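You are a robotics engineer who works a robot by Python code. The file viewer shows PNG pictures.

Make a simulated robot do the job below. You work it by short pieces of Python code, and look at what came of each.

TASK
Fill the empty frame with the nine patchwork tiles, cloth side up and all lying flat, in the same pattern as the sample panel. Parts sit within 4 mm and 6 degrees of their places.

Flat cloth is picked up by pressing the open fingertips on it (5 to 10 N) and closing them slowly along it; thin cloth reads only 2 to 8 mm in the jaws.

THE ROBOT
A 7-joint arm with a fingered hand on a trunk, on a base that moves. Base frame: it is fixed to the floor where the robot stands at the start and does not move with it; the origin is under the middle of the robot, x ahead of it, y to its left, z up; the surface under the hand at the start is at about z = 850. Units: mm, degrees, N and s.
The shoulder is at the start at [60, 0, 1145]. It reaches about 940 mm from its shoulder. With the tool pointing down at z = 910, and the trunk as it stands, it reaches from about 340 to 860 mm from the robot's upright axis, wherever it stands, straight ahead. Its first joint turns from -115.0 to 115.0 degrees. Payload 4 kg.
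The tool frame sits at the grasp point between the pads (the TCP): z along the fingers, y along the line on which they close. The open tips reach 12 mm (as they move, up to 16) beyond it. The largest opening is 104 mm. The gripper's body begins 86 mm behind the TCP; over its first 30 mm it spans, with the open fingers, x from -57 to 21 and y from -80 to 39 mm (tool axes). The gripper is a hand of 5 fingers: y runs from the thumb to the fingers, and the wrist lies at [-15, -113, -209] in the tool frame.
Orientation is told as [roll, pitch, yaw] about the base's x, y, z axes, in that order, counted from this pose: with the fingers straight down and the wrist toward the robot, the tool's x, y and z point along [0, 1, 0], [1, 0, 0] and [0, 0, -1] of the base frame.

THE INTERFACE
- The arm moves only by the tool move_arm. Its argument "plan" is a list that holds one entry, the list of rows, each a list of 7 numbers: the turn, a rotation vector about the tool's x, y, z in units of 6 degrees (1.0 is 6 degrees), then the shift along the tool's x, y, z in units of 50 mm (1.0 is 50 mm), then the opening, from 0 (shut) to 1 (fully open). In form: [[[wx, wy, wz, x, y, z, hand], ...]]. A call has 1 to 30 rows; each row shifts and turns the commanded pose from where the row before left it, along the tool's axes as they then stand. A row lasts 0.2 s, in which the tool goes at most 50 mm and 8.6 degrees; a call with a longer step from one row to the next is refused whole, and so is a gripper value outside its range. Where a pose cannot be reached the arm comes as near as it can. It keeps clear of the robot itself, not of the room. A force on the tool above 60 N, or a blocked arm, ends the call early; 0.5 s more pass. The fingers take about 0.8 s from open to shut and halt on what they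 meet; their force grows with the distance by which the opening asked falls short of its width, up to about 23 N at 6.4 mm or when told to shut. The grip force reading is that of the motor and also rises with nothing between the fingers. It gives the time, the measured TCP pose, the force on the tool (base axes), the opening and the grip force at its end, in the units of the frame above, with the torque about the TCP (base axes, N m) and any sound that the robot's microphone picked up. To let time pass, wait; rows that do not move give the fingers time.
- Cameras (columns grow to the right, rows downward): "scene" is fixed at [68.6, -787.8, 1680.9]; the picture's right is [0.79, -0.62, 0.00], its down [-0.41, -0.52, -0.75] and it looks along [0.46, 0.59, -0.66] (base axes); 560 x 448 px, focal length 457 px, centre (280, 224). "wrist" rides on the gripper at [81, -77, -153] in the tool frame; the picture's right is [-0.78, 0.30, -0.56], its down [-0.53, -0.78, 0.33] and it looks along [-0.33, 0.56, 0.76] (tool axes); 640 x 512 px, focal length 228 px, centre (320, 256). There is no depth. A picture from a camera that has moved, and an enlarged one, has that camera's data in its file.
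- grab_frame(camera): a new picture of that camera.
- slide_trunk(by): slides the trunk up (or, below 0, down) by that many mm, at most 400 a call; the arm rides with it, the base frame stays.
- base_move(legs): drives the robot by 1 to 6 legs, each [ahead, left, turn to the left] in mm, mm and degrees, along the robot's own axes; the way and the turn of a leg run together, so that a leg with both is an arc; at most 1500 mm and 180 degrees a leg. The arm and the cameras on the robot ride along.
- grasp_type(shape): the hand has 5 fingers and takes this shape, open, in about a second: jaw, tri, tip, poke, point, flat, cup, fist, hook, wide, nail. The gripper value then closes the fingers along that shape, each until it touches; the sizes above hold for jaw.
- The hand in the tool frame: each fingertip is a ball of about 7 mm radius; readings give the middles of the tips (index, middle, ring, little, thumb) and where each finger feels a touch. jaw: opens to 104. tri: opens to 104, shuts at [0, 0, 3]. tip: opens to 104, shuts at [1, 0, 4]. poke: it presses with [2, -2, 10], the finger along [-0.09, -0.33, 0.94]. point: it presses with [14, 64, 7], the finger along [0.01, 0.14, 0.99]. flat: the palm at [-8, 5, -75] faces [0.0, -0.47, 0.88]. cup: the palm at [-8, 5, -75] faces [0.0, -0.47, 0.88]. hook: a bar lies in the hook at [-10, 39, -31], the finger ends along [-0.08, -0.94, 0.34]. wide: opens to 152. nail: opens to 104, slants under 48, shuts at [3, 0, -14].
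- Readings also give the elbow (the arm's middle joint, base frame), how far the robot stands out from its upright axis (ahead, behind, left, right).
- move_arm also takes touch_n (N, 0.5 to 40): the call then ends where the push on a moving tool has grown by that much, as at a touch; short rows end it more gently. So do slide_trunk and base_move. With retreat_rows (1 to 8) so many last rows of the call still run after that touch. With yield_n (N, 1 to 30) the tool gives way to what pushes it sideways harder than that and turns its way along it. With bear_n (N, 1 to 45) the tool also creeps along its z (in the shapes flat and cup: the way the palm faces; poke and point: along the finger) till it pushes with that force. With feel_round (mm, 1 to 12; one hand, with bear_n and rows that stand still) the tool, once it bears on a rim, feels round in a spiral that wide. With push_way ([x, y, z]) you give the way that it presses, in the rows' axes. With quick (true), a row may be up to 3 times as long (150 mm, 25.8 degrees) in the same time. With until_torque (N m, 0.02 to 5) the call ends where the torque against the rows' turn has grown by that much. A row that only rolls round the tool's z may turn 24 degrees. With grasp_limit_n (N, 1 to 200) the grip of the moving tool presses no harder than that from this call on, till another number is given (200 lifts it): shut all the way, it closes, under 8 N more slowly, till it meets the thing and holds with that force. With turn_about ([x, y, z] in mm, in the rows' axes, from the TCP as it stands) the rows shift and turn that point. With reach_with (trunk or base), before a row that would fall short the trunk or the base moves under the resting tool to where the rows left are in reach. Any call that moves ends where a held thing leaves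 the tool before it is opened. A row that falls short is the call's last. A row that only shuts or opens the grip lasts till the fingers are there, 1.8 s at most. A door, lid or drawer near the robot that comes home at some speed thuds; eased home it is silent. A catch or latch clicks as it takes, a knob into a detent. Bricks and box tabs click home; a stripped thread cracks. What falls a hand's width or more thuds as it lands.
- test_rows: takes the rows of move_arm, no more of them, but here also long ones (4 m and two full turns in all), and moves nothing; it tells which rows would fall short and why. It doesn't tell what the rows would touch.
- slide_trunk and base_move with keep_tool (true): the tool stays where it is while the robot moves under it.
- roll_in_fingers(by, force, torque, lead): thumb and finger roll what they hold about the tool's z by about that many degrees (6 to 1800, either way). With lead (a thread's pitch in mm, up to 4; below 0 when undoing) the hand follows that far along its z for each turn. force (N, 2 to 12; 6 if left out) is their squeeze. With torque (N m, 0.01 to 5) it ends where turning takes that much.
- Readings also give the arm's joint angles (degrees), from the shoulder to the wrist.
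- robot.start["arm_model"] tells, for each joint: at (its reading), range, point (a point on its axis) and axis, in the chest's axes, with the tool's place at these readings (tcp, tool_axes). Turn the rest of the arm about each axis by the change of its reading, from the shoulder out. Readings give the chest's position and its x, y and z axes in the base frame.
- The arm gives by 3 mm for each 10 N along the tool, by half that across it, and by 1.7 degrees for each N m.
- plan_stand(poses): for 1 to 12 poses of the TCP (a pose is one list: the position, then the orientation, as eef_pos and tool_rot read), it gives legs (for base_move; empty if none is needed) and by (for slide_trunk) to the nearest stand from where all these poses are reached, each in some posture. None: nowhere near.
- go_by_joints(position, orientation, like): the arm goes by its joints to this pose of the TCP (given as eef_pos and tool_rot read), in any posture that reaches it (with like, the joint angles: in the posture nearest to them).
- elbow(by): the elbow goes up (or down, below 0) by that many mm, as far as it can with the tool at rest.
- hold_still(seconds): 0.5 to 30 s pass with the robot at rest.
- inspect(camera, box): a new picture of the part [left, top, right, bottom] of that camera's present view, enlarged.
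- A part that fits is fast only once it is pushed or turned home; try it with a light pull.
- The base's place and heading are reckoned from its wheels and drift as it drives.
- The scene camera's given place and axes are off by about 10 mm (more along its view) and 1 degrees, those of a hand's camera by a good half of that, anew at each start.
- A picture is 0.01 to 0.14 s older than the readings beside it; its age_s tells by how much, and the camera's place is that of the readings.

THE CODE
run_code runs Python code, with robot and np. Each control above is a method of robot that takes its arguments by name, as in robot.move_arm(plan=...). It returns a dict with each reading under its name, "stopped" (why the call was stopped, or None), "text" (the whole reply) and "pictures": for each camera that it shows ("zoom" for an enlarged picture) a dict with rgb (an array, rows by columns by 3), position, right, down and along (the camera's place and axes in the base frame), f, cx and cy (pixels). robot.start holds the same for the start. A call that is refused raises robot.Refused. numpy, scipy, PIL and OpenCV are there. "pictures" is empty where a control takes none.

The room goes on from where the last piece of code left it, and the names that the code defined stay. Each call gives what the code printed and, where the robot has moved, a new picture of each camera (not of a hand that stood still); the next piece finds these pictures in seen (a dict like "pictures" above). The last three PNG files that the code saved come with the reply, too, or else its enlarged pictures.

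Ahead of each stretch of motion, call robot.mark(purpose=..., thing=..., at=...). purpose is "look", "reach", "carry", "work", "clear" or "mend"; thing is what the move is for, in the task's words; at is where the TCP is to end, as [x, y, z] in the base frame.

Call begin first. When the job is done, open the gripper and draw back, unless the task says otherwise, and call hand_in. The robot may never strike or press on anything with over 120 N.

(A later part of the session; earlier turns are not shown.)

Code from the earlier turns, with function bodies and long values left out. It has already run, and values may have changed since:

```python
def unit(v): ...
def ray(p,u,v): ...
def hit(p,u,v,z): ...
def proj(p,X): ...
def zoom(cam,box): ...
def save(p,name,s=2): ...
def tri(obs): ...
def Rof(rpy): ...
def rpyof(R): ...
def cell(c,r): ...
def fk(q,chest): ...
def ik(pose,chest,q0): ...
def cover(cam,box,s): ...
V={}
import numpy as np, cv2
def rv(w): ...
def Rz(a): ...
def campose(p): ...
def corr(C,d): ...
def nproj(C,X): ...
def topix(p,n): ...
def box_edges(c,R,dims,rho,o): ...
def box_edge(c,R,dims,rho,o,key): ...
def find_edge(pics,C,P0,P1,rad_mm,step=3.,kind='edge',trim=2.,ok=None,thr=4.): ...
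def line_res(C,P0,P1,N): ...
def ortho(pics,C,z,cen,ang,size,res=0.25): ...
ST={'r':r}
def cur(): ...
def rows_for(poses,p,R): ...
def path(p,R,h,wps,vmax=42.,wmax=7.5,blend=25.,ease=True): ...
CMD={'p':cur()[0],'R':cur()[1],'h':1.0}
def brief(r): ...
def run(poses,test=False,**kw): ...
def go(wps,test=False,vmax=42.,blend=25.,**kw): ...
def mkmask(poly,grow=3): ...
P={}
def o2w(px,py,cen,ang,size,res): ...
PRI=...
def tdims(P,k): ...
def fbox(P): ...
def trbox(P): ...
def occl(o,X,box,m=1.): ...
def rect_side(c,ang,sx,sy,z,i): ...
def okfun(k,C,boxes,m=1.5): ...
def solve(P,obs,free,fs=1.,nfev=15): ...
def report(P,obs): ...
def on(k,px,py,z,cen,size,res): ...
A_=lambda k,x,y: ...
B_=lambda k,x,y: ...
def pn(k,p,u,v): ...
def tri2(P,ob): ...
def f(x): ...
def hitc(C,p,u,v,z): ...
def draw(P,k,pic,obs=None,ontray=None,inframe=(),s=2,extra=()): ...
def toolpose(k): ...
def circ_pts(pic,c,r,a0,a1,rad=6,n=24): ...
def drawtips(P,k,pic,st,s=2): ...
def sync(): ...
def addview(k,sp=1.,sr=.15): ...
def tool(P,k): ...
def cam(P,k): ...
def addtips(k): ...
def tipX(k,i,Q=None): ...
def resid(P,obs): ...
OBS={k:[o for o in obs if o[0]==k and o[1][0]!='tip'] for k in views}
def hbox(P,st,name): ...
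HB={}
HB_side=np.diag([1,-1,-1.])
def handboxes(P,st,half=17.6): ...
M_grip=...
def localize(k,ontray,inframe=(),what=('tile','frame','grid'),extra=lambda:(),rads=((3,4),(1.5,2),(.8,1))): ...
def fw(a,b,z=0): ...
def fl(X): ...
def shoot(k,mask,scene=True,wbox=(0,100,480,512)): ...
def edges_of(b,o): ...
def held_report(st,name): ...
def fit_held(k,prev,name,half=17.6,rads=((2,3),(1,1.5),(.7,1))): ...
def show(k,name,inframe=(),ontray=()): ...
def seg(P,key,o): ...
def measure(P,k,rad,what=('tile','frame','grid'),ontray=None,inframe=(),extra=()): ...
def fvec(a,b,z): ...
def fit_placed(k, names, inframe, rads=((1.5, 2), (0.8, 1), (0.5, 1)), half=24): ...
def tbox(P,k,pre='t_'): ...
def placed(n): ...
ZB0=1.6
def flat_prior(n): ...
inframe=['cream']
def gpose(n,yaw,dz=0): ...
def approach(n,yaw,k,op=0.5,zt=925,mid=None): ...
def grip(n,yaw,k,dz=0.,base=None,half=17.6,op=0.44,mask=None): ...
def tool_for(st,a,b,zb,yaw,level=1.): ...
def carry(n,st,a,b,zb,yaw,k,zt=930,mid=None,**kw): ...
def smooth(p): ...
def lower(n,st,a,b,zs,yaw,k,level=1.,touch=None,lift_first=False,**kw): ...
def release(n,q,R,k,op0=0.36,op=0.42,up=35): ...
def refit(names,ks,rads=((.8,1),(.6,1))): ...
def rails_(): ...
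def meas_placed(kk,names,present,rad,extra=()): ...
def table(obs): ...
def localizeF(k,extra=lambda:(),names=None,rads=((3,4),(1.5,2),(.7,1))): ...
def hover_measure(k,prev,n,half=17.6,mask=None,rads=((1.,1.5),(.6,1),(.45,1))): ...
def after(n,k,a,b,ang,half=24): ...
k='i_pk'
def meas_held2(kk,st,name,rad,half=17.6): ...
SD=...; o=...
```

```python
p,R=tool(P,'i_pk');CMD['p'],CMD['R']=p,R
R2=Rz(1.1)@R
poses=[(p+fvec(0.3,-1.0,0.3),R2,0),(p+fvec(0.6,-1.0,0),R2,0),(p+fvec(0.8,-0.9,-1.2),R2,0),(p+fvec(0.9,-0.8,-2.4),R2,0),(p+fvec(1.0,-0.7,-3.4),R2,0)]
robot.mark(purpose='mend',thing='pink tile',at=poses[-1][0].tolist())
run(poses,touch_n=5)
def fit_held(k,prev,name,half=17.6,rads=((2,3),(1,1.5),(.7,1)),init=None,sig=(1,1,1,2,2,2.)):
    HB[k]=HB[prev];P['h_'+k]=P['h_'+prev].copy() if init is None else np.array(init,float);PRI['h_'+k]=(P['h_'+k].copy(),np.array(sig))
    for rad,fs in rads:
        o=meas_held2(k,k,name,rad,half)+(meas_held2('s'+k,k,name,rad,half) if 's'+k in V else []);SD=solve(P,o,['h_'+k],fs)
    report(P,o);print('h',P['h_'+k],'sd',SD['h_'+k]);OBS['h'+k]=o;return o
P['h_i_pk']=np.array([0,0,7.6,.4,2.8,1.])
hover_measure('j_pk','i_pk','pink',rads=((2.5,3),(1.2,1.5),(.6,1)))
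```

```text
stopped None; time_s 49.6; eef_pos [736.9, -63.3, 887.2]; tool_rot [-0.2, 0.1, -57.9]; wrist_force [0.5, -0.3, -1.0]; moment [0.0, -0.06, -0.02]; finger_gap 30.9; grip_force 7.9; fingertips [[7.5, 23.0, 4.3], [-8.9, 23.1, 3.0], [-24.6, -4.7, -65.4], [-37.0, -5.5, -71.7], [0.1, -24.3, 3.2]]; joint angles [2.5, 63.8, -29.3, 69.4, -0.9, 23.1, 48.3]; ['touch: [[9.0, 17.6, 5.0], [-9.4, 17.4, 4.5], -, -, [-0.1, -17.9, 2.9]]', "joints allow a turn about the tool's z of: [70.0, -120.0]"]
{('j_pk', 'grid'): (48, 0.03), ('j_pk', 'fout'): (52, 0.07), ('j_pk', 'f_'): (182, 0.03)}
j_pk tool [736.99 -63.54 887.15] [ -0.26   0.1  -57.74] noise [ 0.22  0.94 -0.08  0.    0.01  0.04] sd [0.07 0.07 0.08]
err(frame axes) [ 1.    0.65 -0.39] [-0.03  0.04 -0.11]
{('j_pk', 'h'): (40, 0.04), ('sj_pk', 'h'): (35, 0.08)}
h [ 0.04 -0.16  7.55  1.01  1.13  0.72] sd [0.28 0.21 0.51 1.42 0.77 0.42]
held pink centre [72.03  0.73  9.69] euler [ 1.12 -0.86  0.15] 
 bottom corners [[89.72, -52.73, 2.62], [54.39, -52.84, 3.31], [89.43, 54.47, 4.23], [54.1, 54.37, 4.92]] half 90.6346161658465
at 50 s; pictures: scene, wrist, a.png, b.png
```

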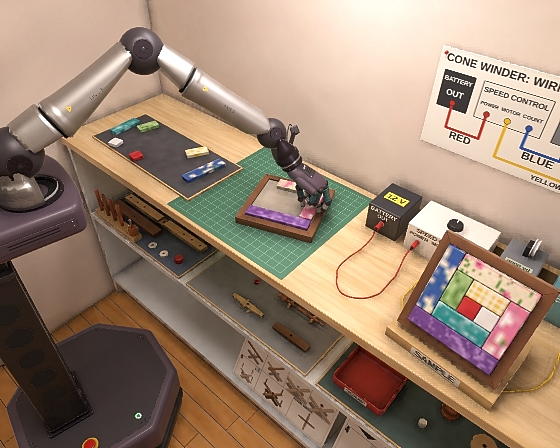

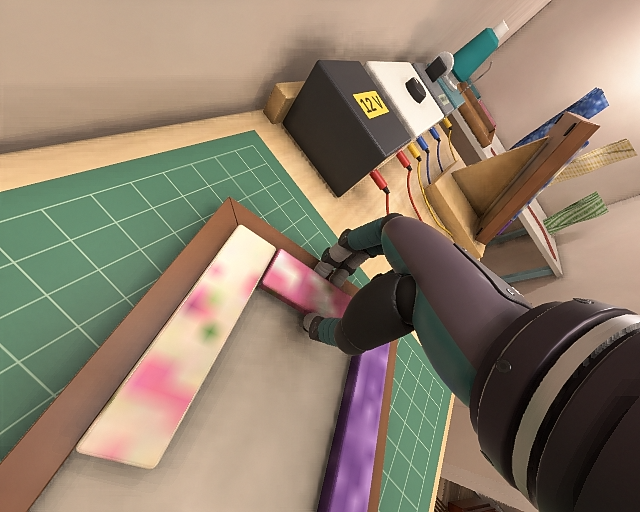

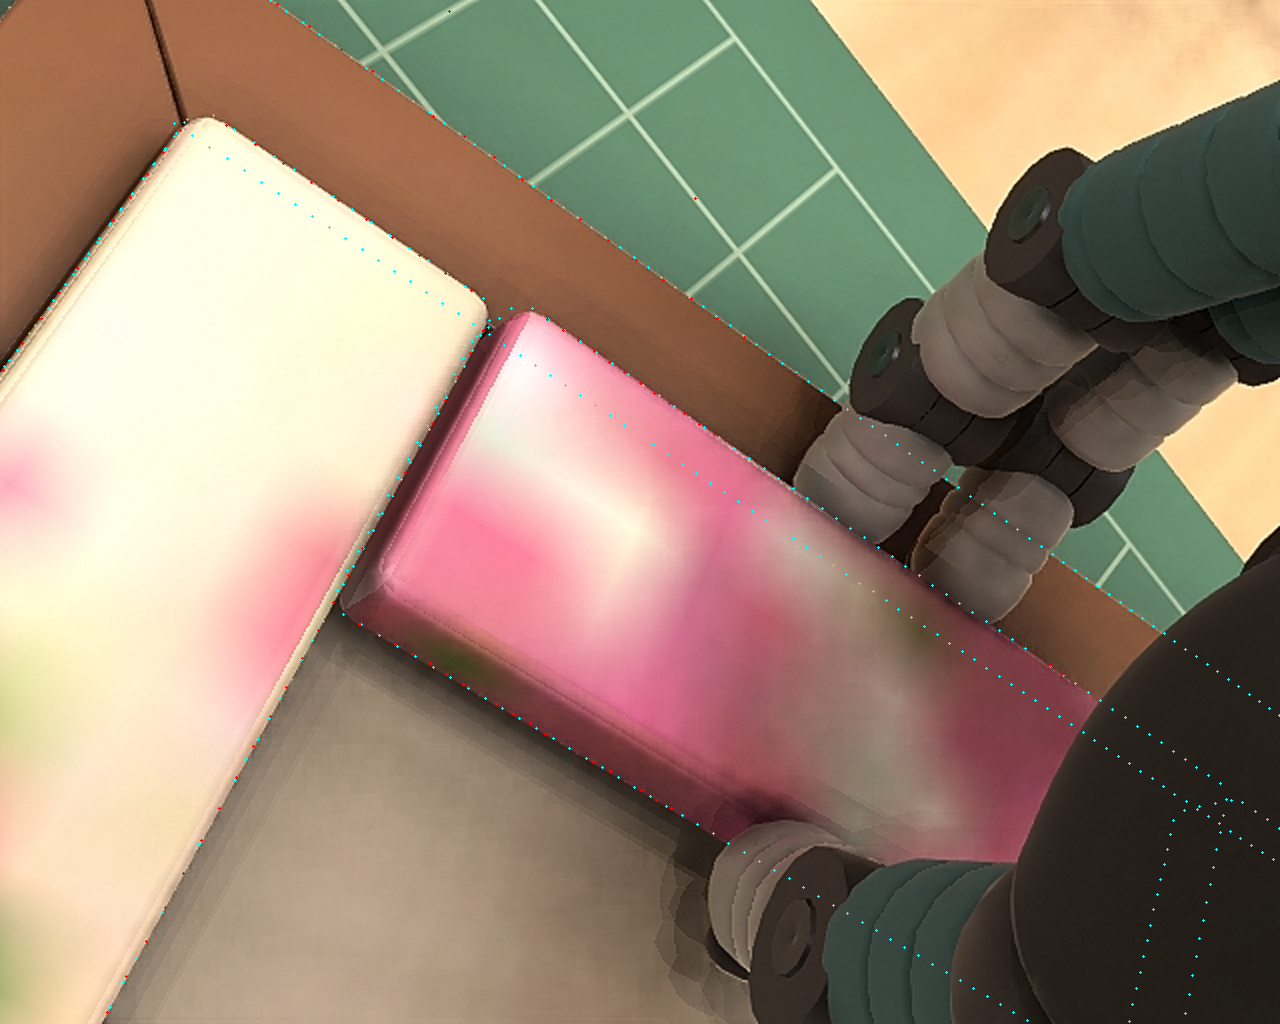

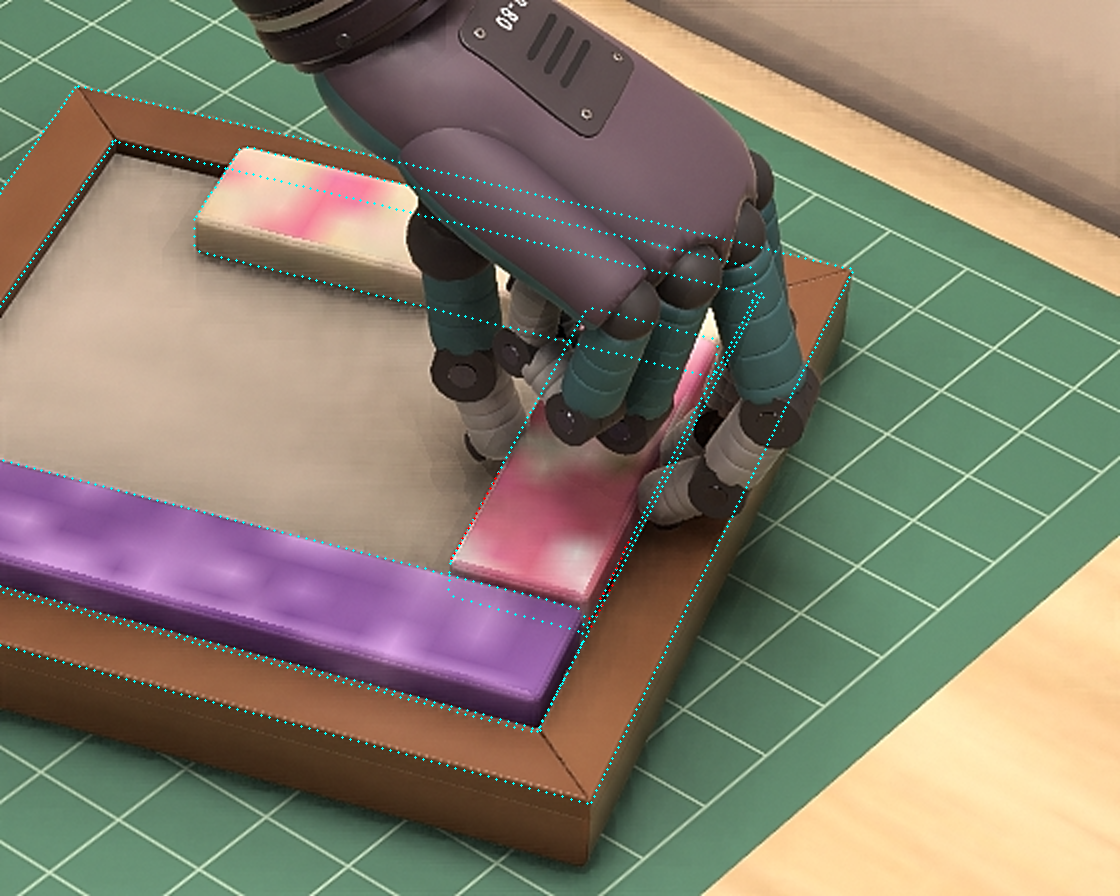

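```python
q=CMD['p']+fvec(0.6,-0.2,-0.7)
release('pink',q,CMD['R'],'r_pk')
after('pink','r_pk',72.5,0.5,0)
```

```text
stopped None; time_s 50.1; eef_pos [737.3, -63.5, 887.1]; tool_rot [-0.2, 0.1, -57.8]; wrist_force [0.5, 0.0, 0.5]; moment [0.02, 0.0, 0.02]; finger_gap 30.9; grip_force 8.0; fingertips [[7.5, 23.0, 4.3], [-8.1, 21.2, 4.3], [-24.6, -4.7, -65.4], [-37.0, -5.5, -71.7], [0.1, -24.3, 3.2]]; joint angles [2.5, 63.9, -29.3, 69.2, -0.9, 23.1, 48.3]; ['touch: [[9.4, 19.2, 5.5], [-10.1, 17.0, 4.0], -, -, [-0.2, -18.4, 2.8]]', "joints allow a turn about the tool's z of: [70.0, -120.0]"]
stopped None; time_s 52.3; eef_pos [736.6, -64.2, 921.1]; tool_rot [-0.2, 0.1, -57.9]; wrist_force [-0.2, -0.2, 1.0]; moment [-0.01, 0.02, 0.01]; finger_gap 48.6; grip_force 0.0; fingertips [[7.3, 31.8, 4.4], [-8.7, 31.2, 4.2], [-25.3, -7.5, -55.3], [-35.9, -8.5, -61.5], [-0.2, -31.7, 3.1]]; joint angles [2.5, 60.1, -29.2, 69.9, -1.2, 25.9, 46.7]; ["joints allow a turn about the tool's z of: [70.0, -120.0]"]
{('r_pk', 'grid'): (57, 0.03), ('r_pk', 'ffl'): (7, 0.56), ('r_pk', 'fout'): (65, 0.07), ('r_pk', 'f_'): (180, 0.04)}
r_pk tool [736.74 -63.94 920.79] [ -0.29   0.16 -57.74] noise [-0.85  0.65  0.68 -0.01 -0.07 -0.01] sd [0.09 0.1  0.09]
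err [-0.38 -0.22 -0.66]
{('r_pk', 'f_'): (29, 0.32), ('sr_pk', 'f_'): (52, 0.27)}
pink centre [ 72.19 -17.52] ang -0.23 a[54.07 89.92] b[-70.71 36.41] corners [[89.4, -70.7, -1.9], [54.1, -70.6, -0.7], [89.9, 36.3, 4.8], [54.6, 36.4, 5.9]] sd [29.83 17.99  0.41  2.17  2.54  0.94]
{('r_pk', 'f_'): (28, 0.24), ('sr_pk', 'f_'): (51, 0.88)}
pink centre [ 72.3  -17.72] ang -1.82 a[52.94 91.67] b[-71.87 36.42] corners [[88.3, -71.9, 1.6], [52.9, -70.7, 1.6], [91.7, 35.3, 1.6], [56.3, 36.4, 1.6]] sd [43.49 24.65  0.33  0.19  0.15  0.1 ]
at 52 s; pictures: scene, wrist, a.png, b.png
```

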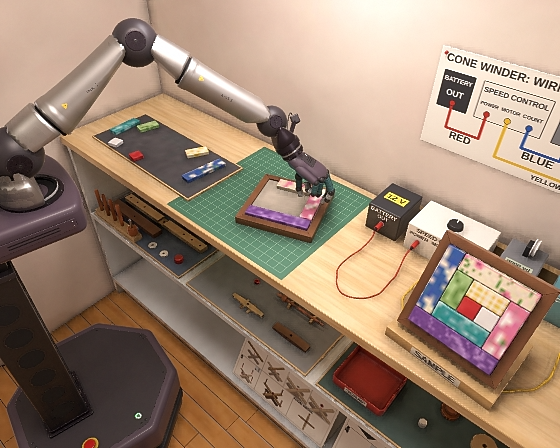

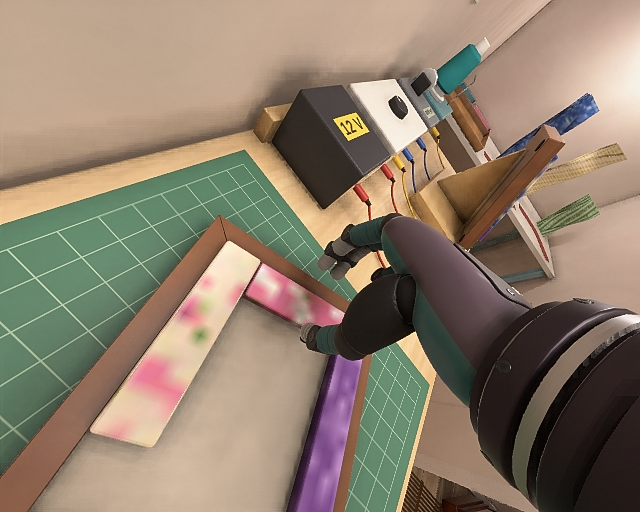

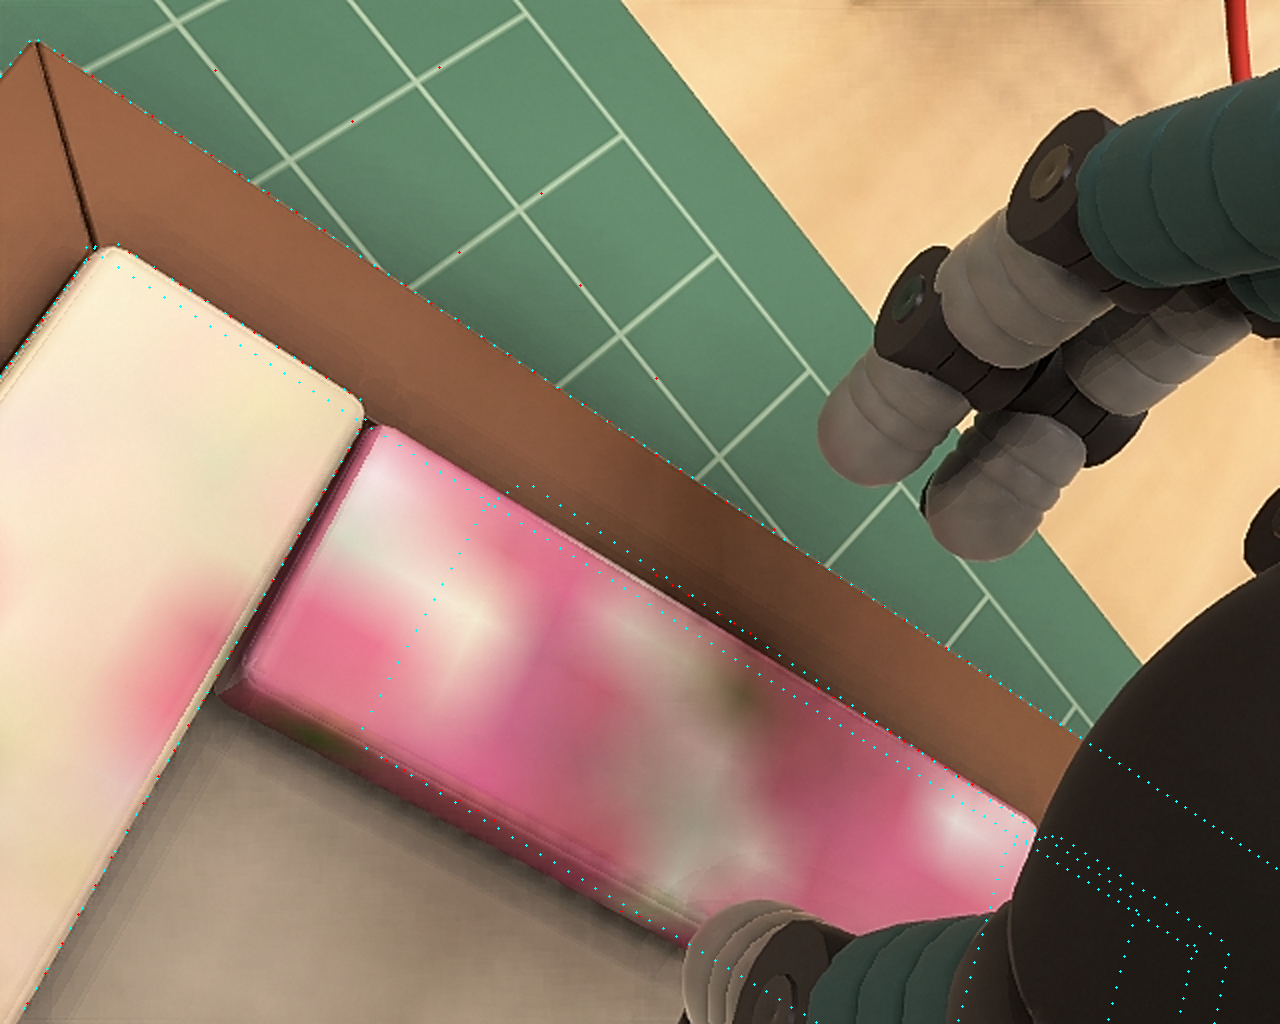

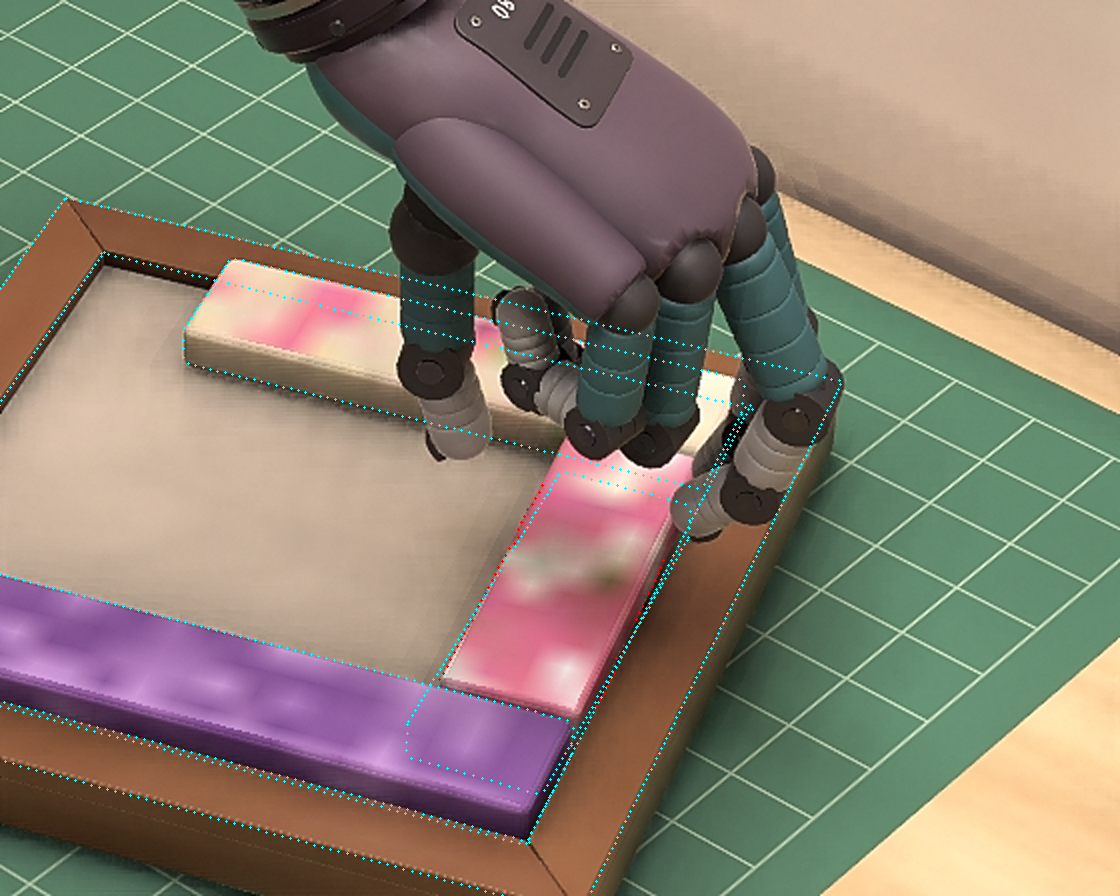

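```python
def flat_prior(n,s=1.):
    v=P['f_'+n];PRI['f_'+n]=(np.array([v[0],v[1],v[2],1.55,0,0.]),np.array([s,s,1.5,.2,.15,.1]))
def fit_placed(k,names,rads=((1.,1.5),(.7,1),(.5,1)),half=24):
    for rad,fs in rads:
        o=meas_placed(k,names,inframe,rad)+meas_placed('s'+k,names,inframe,rad,handboxes(P,k,half))
        SD=solve(P,o,['f_'+n for n in names],fs)
    report(P,o);OBS['h'+k]=o
    for n in names: print(n,placed(n),'sd',SD['f_'+n])
def after(n,k,a,b,ang,half=24,loc=True):
    P['f_'+n]=np.array([*fw(a,b)[:2],P['frame'][2]+ang,1.55,0,0]);old=[m for m in inframe if m!=n]
    if n not in inframe: inframe.append(n)
    if loc:
        p,R=localizeF(k,names=old);print('err',fl(p)-fl(CMD['p']))
        CMD['p'],CMD['R']=p,R
    flat_prior(n);fit_placed(k,[n],half=half)
    show(k,None,inframe)
after('pink','r_pk',72.4,0.5,0,loc=False);table(OBS['hr_pk'])
```

```text
{('r_pk', 'f_'): (48, 0.02), ('sr_pk', 'f_'): (44, 0.17)}
pink centre [71.54  0.48] ang 1.14 a[52.80 90.27] b[-53.47 54.43] corners [[90.3, -52.8, 1.5], [54.9, -53.5, 1.5], [88.1, 54.4, 1.5], [52.8, 53.7, 1.5]] sd [0.85 0.54 0.21 0.17 0.15 0.1 ]
r_pk ('f_', 'pink', (0, -1, 1)) 30 0.01 0.06
r_pk ('f_', 'pink', (0, 1, -1)) 18 0.02 0.12
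sr_pk ('f_', 'pink', (0, -1, -1)) 17 0.06 0.34
sr_pk ('f_', 'pink', (0, 1, 1)) 27 -0.16 0.26
at 52 s; pictures: a.png, b.png
```

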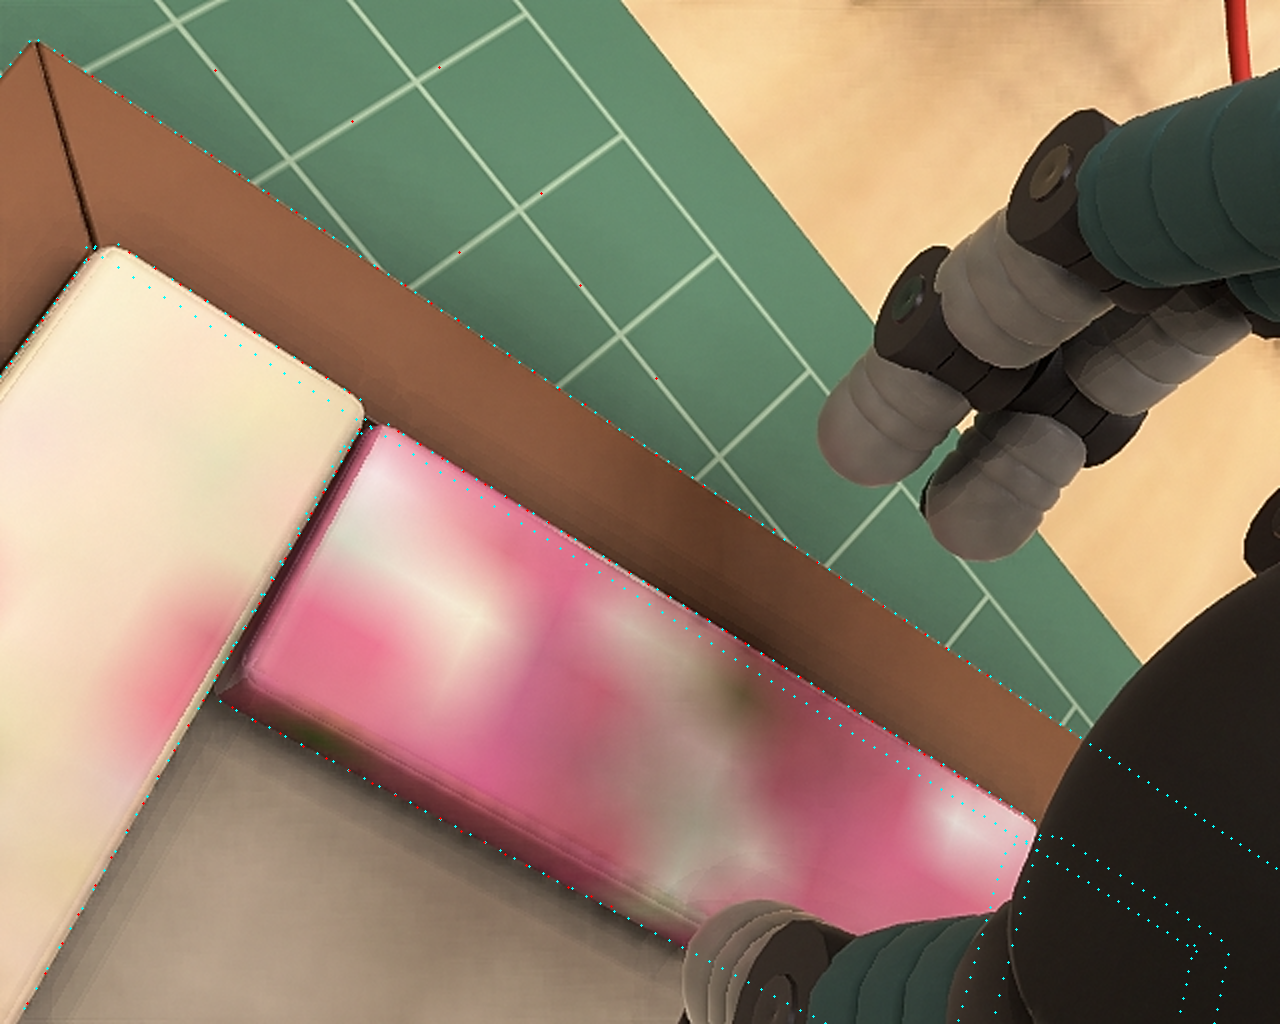

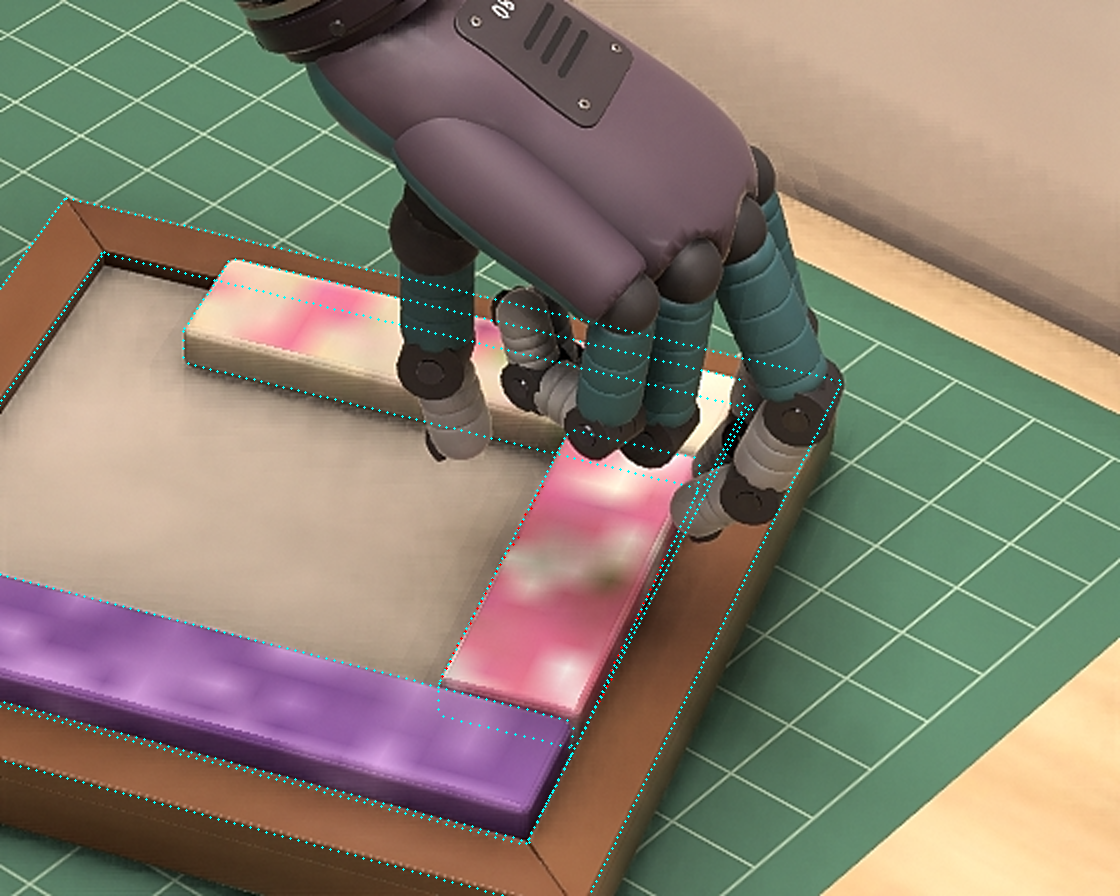

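```python
approach('blue',-86,'a_bl')
```

```text
every row is in reach
stopped None; time_s 55.7; eef_pos [599.6, 284.9, 875.1]; tool_rot [0.3, -0.3, -85.6]; wrist_force [0.3, -0.6, -0.5]; moment [0.0, 0.01, -0.03]; finger_gap 50.9; grip_force 0.1; fingertips [[7.3, 31.8, 4.4], [-7.2, 32.8, 3.9], [-25.3, -7.5, -55.3], [-35.8, -8.7, -62.3], [-1.0, -34.9, 2.9]]; joint angles [-54.3, 64.2, -47.5, 90.2, 8.5, 49.9, 102.8]; ["joints allow a turn about the tool's z of: [110.0, -360.0]"]
{('a_bl', 't_'): (127, 0.07), ('a_bl', 'grid'): (96, 0.05)}
a_bl tool [600.62 285.55 875.  ] [  0.23  -0.33 -85.56] noise [ 0.3   1.32  0.74  0.09 -0.01 -0.04] sd [0.08 0.07 0.12]
err [ 1.99 -0.52 -2.9 ] [ 0.23 -0.33  0.21]
at 56 s; pictures: scene, wrist, a.png
```

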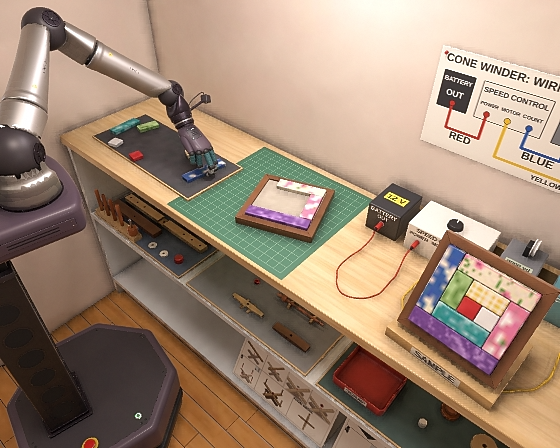

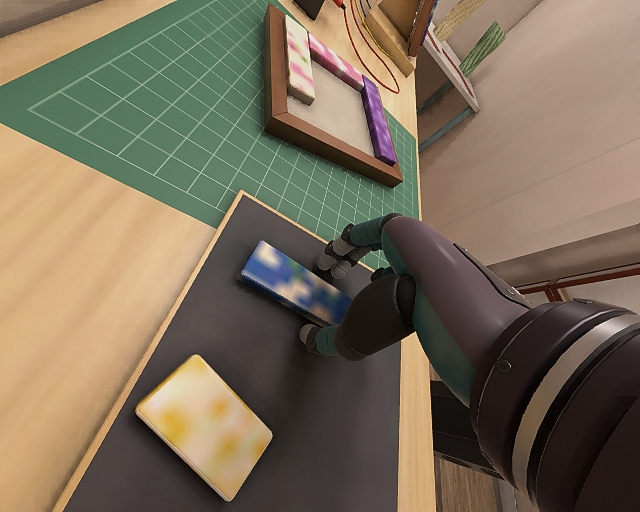

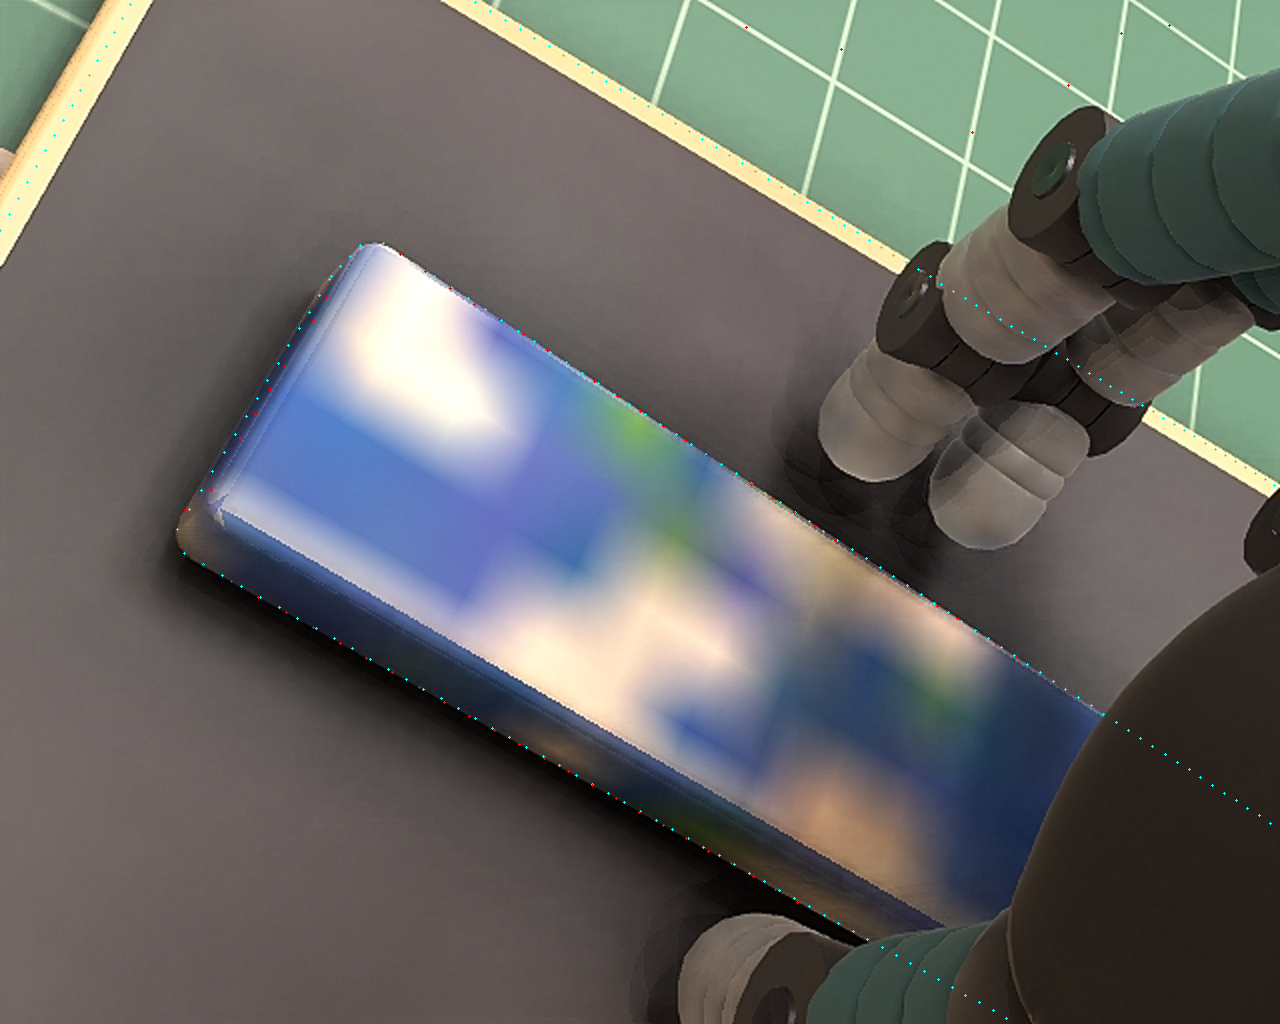

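```python
V['sF2']=[zoom('scene',[232,168,337,252])]
for n in inframe: flat_prior(n)
for rad in (.8,.6):
    o=meas_placed('sF2',inframe,inframe,rad)+meas_placed('r_pk',inframe,inframe,rad);solve(P,o,['f_'+n for n in inframe])
for n in inframe: print(n,placed(n))
save(draw(P,'sF2',V['sF2'][0],o,[],inframe),'c.png',1)
grip('blue',-86,'g_bl')
assert ST['r']['finger_gap']>28
carry('blue','g_bl',-74.2,19.0,20,-90,'h_bl',zt=930)
```

```text
cream centre [17.47 72.81] ang -0.01 a[-54.12 89.05] b[55.12 90.49] corners [[89.0, 90.5, 1.5], [89.0, 55.1, 1.5], [-54.1, 90.5, 1.6], [-54.1, 55.2, 1.6]]
purple centre [  0.73 -72.39] ang 0.16 a[-88.87 90.33] b[-90.31 -54.47] corners [[90.2, -54.5, 1.5], [90.3, -89.8, 1.5], [-88.9, -55.0, 1.5], [-88.8, -90.3, 1.5]]
pink centre [71.62  0.71] ang 1.20 a[52.83 90.41] b[-53.26 54.68] corners [[90.4, -52.5, 1.4], [55.1, -53.3, 1.4], [88.2, 54.7, 1.4], [52.8, 53.9, 1.4]]
stopped None; time_s 58.4; eef_pos [597.5, 286.0, 872.3]; tool_rot [-0.1, -0.1, -86.0]; wrist_force [-0.6, -0.4, -0.1]; moment [-0.01, 0.0, -0.02]; finger_gap 31.9; grip_force 8.6; fingertips [[9.2, 23.1, 4.3], [-8.3, 22.6, 4.3], [-24.7, -6.9, -62.9], [-36.1, -7.1, -68.3], [-1.2, -22.6, 3.9]]; joint angles [-53.9, 64.3, -47.2, 90.1, 8.8, 50.3, 102.7]; ['mean force: [-0.05, -0.05, 0.03]', 'touch: [[9.7, 18.1, 3.7], [-7.2, 17.9, 4.3], -, -, [0.0, -17.7, 3.0]]', "joints allow a turn about the tool's z of: [110.0, -360.0]"]
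{('g_bl', 't_'): (64, 0.06), ('g_bl', 'grid'): (93, 0.06)}
g_bl tool [598.57 285.2  873.  ] [ -0.19  -0.05 -86.06] noise [ 0.72  0.84 -0.39  0.02 -0.09 -0.01] sd [0.09 0.08 0.15]
err [-0.06 -0.86  0.1 ] [-0.19 -0.05 -0.29]
{('g_bl', 'h'): (75, 0.03), ('sg_bl', 'h'): (85, 0.03)}
h [-0.3   0.4   7.34  0.41  0.24 -0.18] sd [0.13 0.16 0.19 0.75 0.19 0.22]
tile [598.28 284.77 865.66] [ 0.36 -0.05  4.12]
every row is in reach
stopped None; time_s 60.7; eef_pos [676.4, 71.8, 905.1]; tool_rot [-0.1, -0.2, -58.7]; wrist_force [0.5, 0.8, 0.7]; moment [-0.01, -0.03, -0.02]; finger_gap 31.5; grip_force 7.8; fingertips [[9.2, 23.1, 4.3], [-8.3, 22.6, 4.3], [-25.1, -5.1, -65.0], [-36.7, -5.3, -70.8], [-1.2, -22.6, 3.9]]; joint angles [-21.5, 55.4, -39.2, 91.9, -1.3, 19.6, 61.9]; ['touch: [[9.2, 17.7, 4.5], [-7.8, 17.9, 4.5], -, -, [0.0, -18.4, 3.4]]', "joints allow a turn about the tool's z of: [130.0, -220.0]"]
{('h_bl', 'grid'): (126, 0.08), ('h_bl', 'fout'): (45, 0.02), ('h_bl', 'fin'): (20, 0.13), ('h_bl', 'f_'): (123, 0.12)}
h_bl tool [676.52  72.73 904.51] [ -0.21  -0.02 -58.68] noise [-0.78  0.75 -0.11  0.07 -0.12 -0.01] sd [0.06 0.07 0.06]
err(frame axes) [-1.    0.72  1.34] [-0.09  0.18  0.13]
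{('h_bl', 'h'): (74, 0.08), ('sh_bl', 'h'): (70, 0.17)}
h [ 0.64  0.6   7.29  0.72  0.83 -0.93] sd [0.13 0.2  0.38 1.14 0.45 0.23]
held blue centre [-75.03  20.65  27.31] euler [ 0.7  -0.63  0.88] 
 bottom corners [[-56.34, -50.58, 20.39], [-91.67, -51.13, 20.82], [-58.53, 92.55, 21.96], [-93.87, 92.0, 22.39]] half 90.6346161658465
at 61 s; pictures: scene, wrist, c.png, a.png, b.png
```

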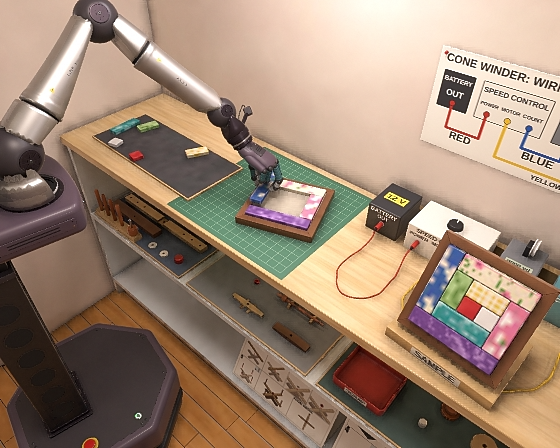

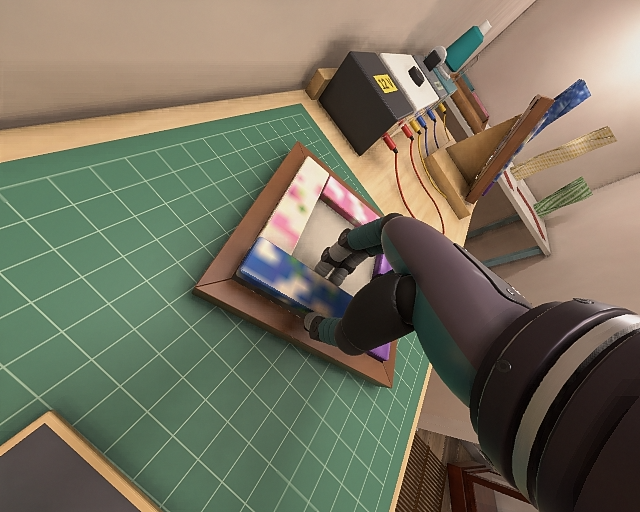

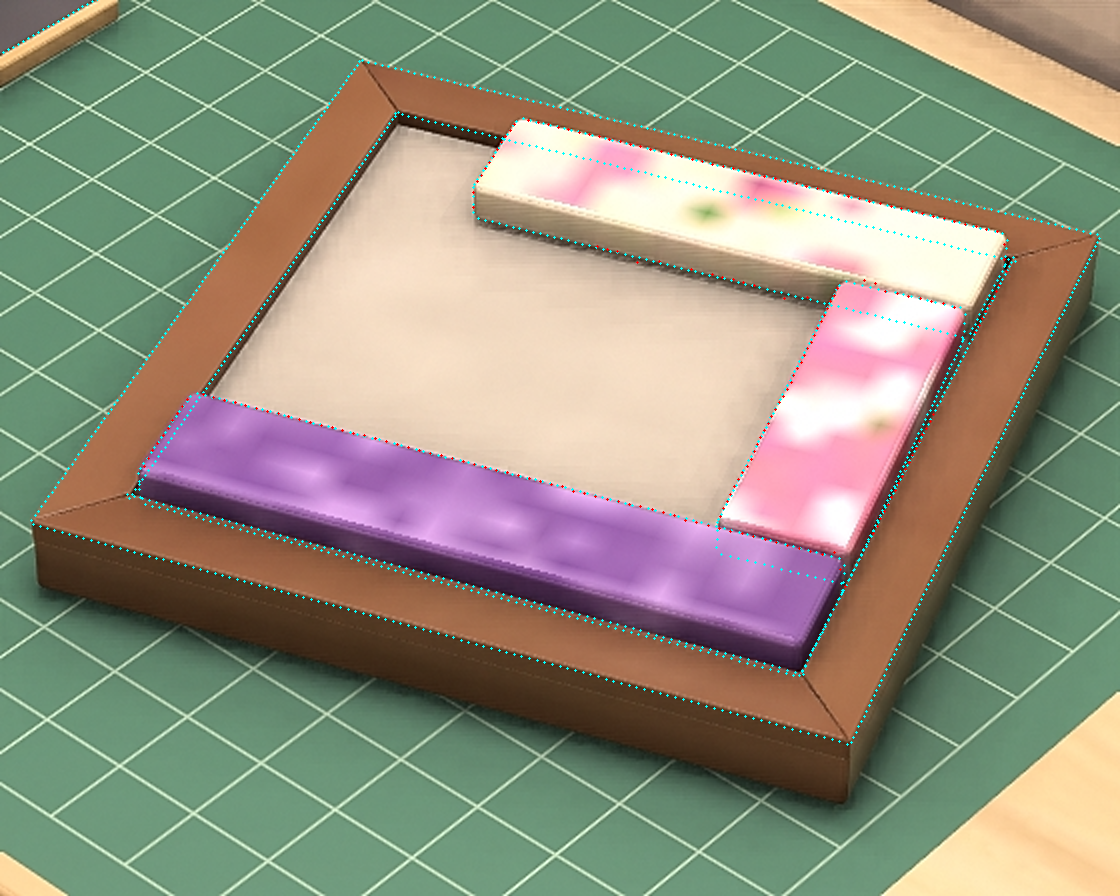

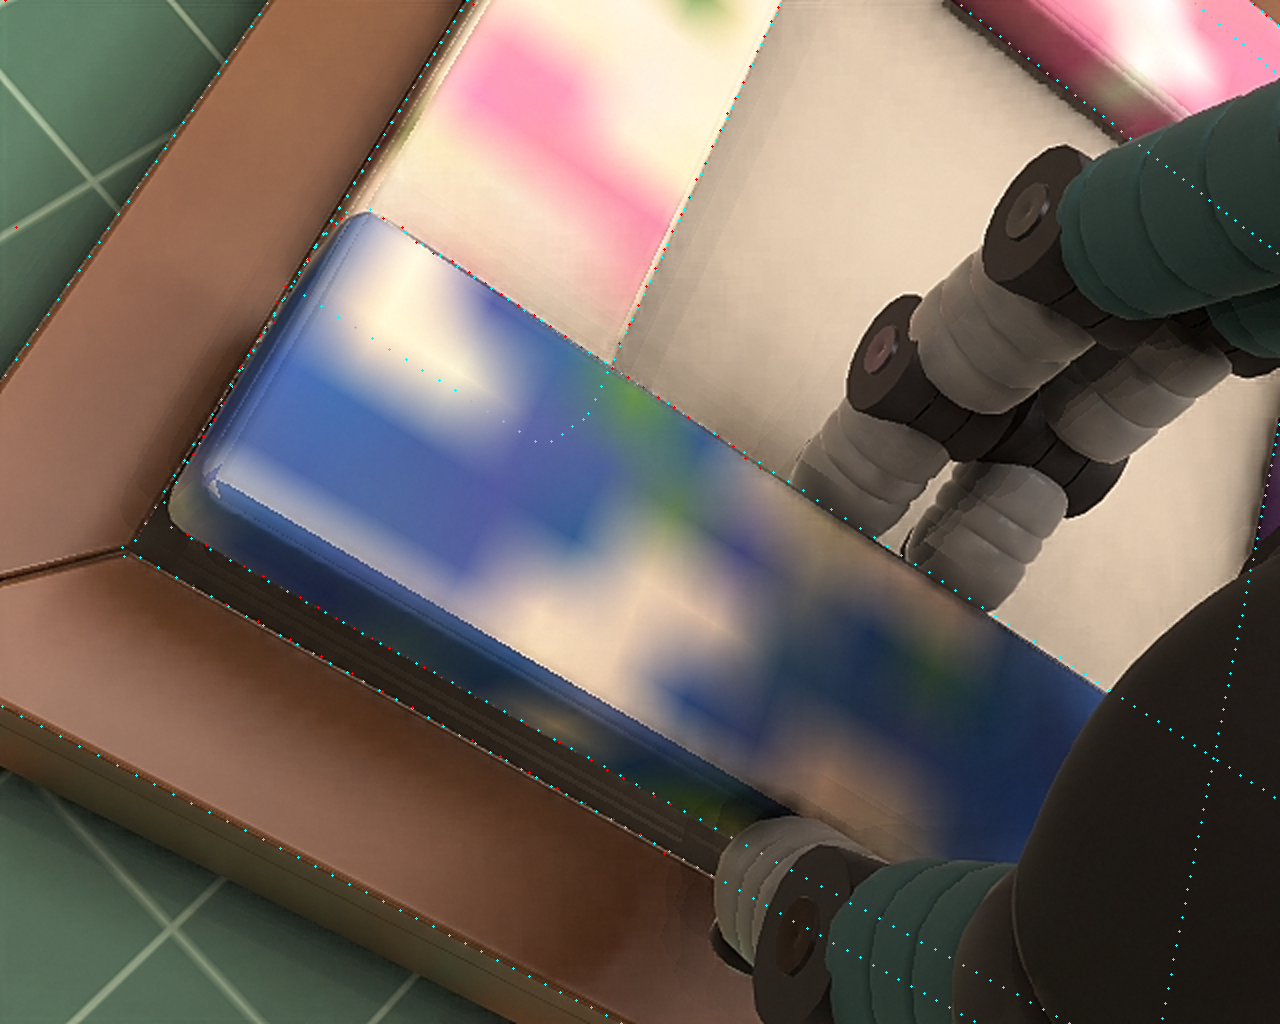

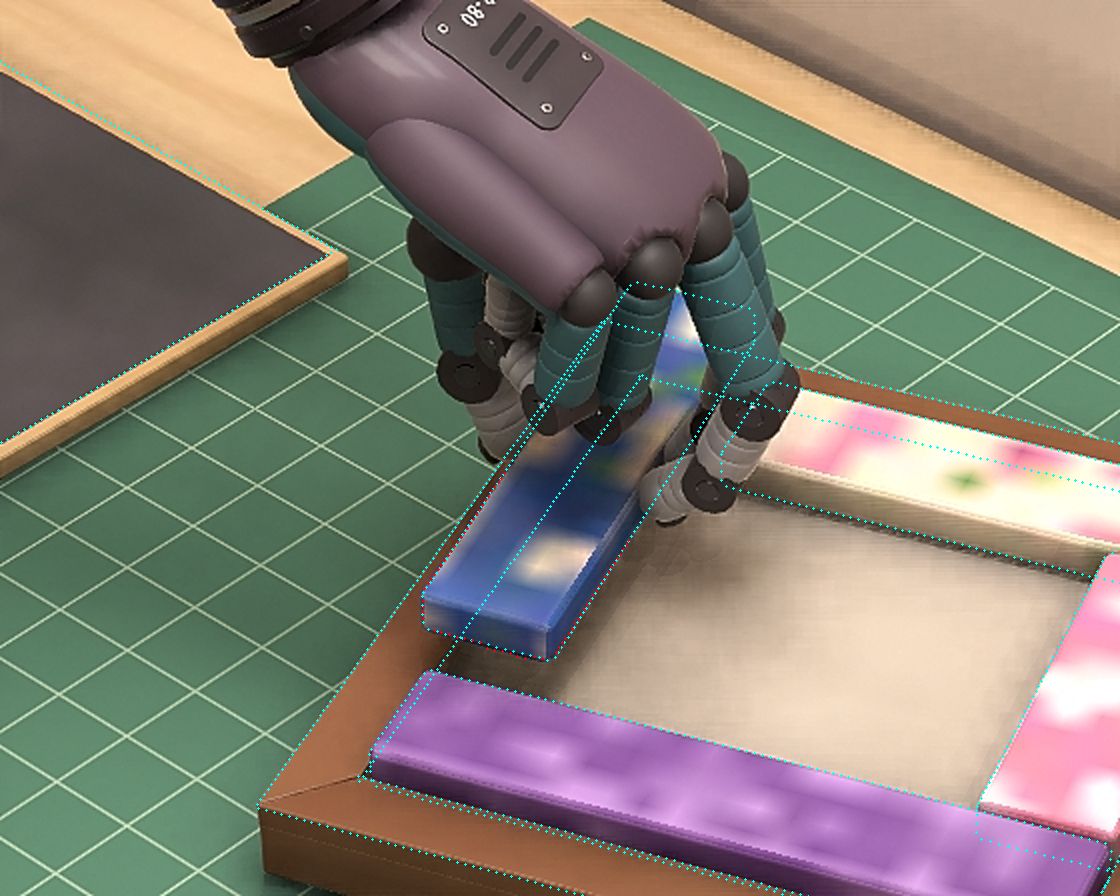

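```python
def fit_held(k,prev,name,half=17.6,rads=((2,3),(1,1.5),(.7,1)),init=None,sig=(.15,1,1,2,2,2.)):
    HB[k]=HB[prev];P['h_'+k]=P['h_'+prev].copy() if init is None else np.array(init,float);PRI['h_'+k]=(P['h_'+k].copy(),np.array(sig))
    lax=0 if HB[k] is HB_side else 1
    for i,(rad,fs) in enumerate(list(rads)+[(.3,1)]):
        o=meas_held2(k,k,name,rad,half)+(meas_held2('s'+k,k,name,max(rad,.6),half) if 's'+k in V else [])
        if i<len(rads): o=[x for x in o if x[0][0]=='s' or x[1][3][0]==lax]
        SD=solve(P,o,['h_'+k],fs)
    report(P,o);print('h',P['h_'+k],'sd',SD['h_'+k]);OBS['h'+k]=o;return o
fit_held('h_bl','g_bl','blue',rads=((1.2,1.5),(.6,1)));held_report('h_bl','blue')
st='h_bl'
poses=[(*tool_for(st,a,b,z,-90,.7),0) for a,b,z in [(-74.3,19.3,18),(-74.2,19.0,14),(-74.2,19.0,10.5),(-73.6,18.6,9),(-72.5,17.8,8.6),(-71.7,17.4,8.4)]]
robot.mark(purpose='carry',thing='blue tile',at=poses[-1][0].tolist())
run(poses,touch_n=4)
hover_measure('i_bl',st,'blue',rads=((2,2),(1,1.5),(.6,1)))
```

```text
{('h_bl', 'h'): (65, 0.15), ('sh_bl', 'h'): (72, 0.2)}
h [-0.39  0.74  6.85  0.83  0.49 -1.23] sd [0.11 0.2  0.41 1.21 0.45 0.26]
held blue centre [-74.89  19.62  27.75] euler [ 0.81 -0.29  1.17] 
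 bottom corners [[-55.85, -51.55, 21.22], [-91.17, -52.28, 21.73], [-58.77, 91.57, 21.94], [-94.1, 90.85, 22.44]] half 90.6346161658465
stopped None; time_s 62.3; eef_pos [675.5, 67.7, 890.9]; tool_rot [0.0, -0.8, -59.8]; wrist_force [0.1, 0.7, 0.1]; moment [0.0, 0.01, 0.07]; finger_gap 31.5; grip_force 8.1; fingertips [[9.2, 23.1, 4.3], [-9.1, 22.1, 3.6], [-25.1, -4.2, -65.9], [-37.1, -5.4, -70.9], [0.7, -22.8, 2.7]]; joint angles [-21.9, 57.8, -39.9, 91.8, -0.5, 18.3, 63.7]; ['touch: [[8.9, 18.3, 3.6], [-9.2, 18.3, 4.6], -, -, [1.5, -17.4, 3.8]]', "joints allow a turn about the tool's z of: [130.0, -230.0]"]
{('i_bl', 'grid'): (117, 0.08), ('i_bl', 'fin'): (23, 0.14), ('i_bl', 'fout'): (47, 0.12), ('i_bl', 'f_'): (109, 0.25)}
i_bl tool [675.54  69.22 890.55] [ -0.01  -0.59 -59.81] noise [-0.22  0.45  0.38 -0.04 -0.07  0.02] sd [0.06 0.06 0.06]
err(frame axes) [-0.64 -0.48 -0.52] [ 0.32 -0.    0.05]
{('i_bl', 'h'): (67, 0.12), ('si_bl', 'h'): (54, 0.08)}
h [-0.44  0.68  7.03  0.69  0.26 -0.34] sd [0.09 0.23 0.39 1.3  0.61 0.24]
held blue centre [-72.39  16.92  13.62] euler [ 0.1  -0.25 -0.83] 
 bottom corners [[-55.78, -54.89, 7.36], [-91.11, -54.37, 7.42], [-53.69, 88.26, 7.98], [-89.03, 88.77, 8.04]] half 90.6346161658465
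at 62 s; pictures: scene, wrist, a.png, b.png
```

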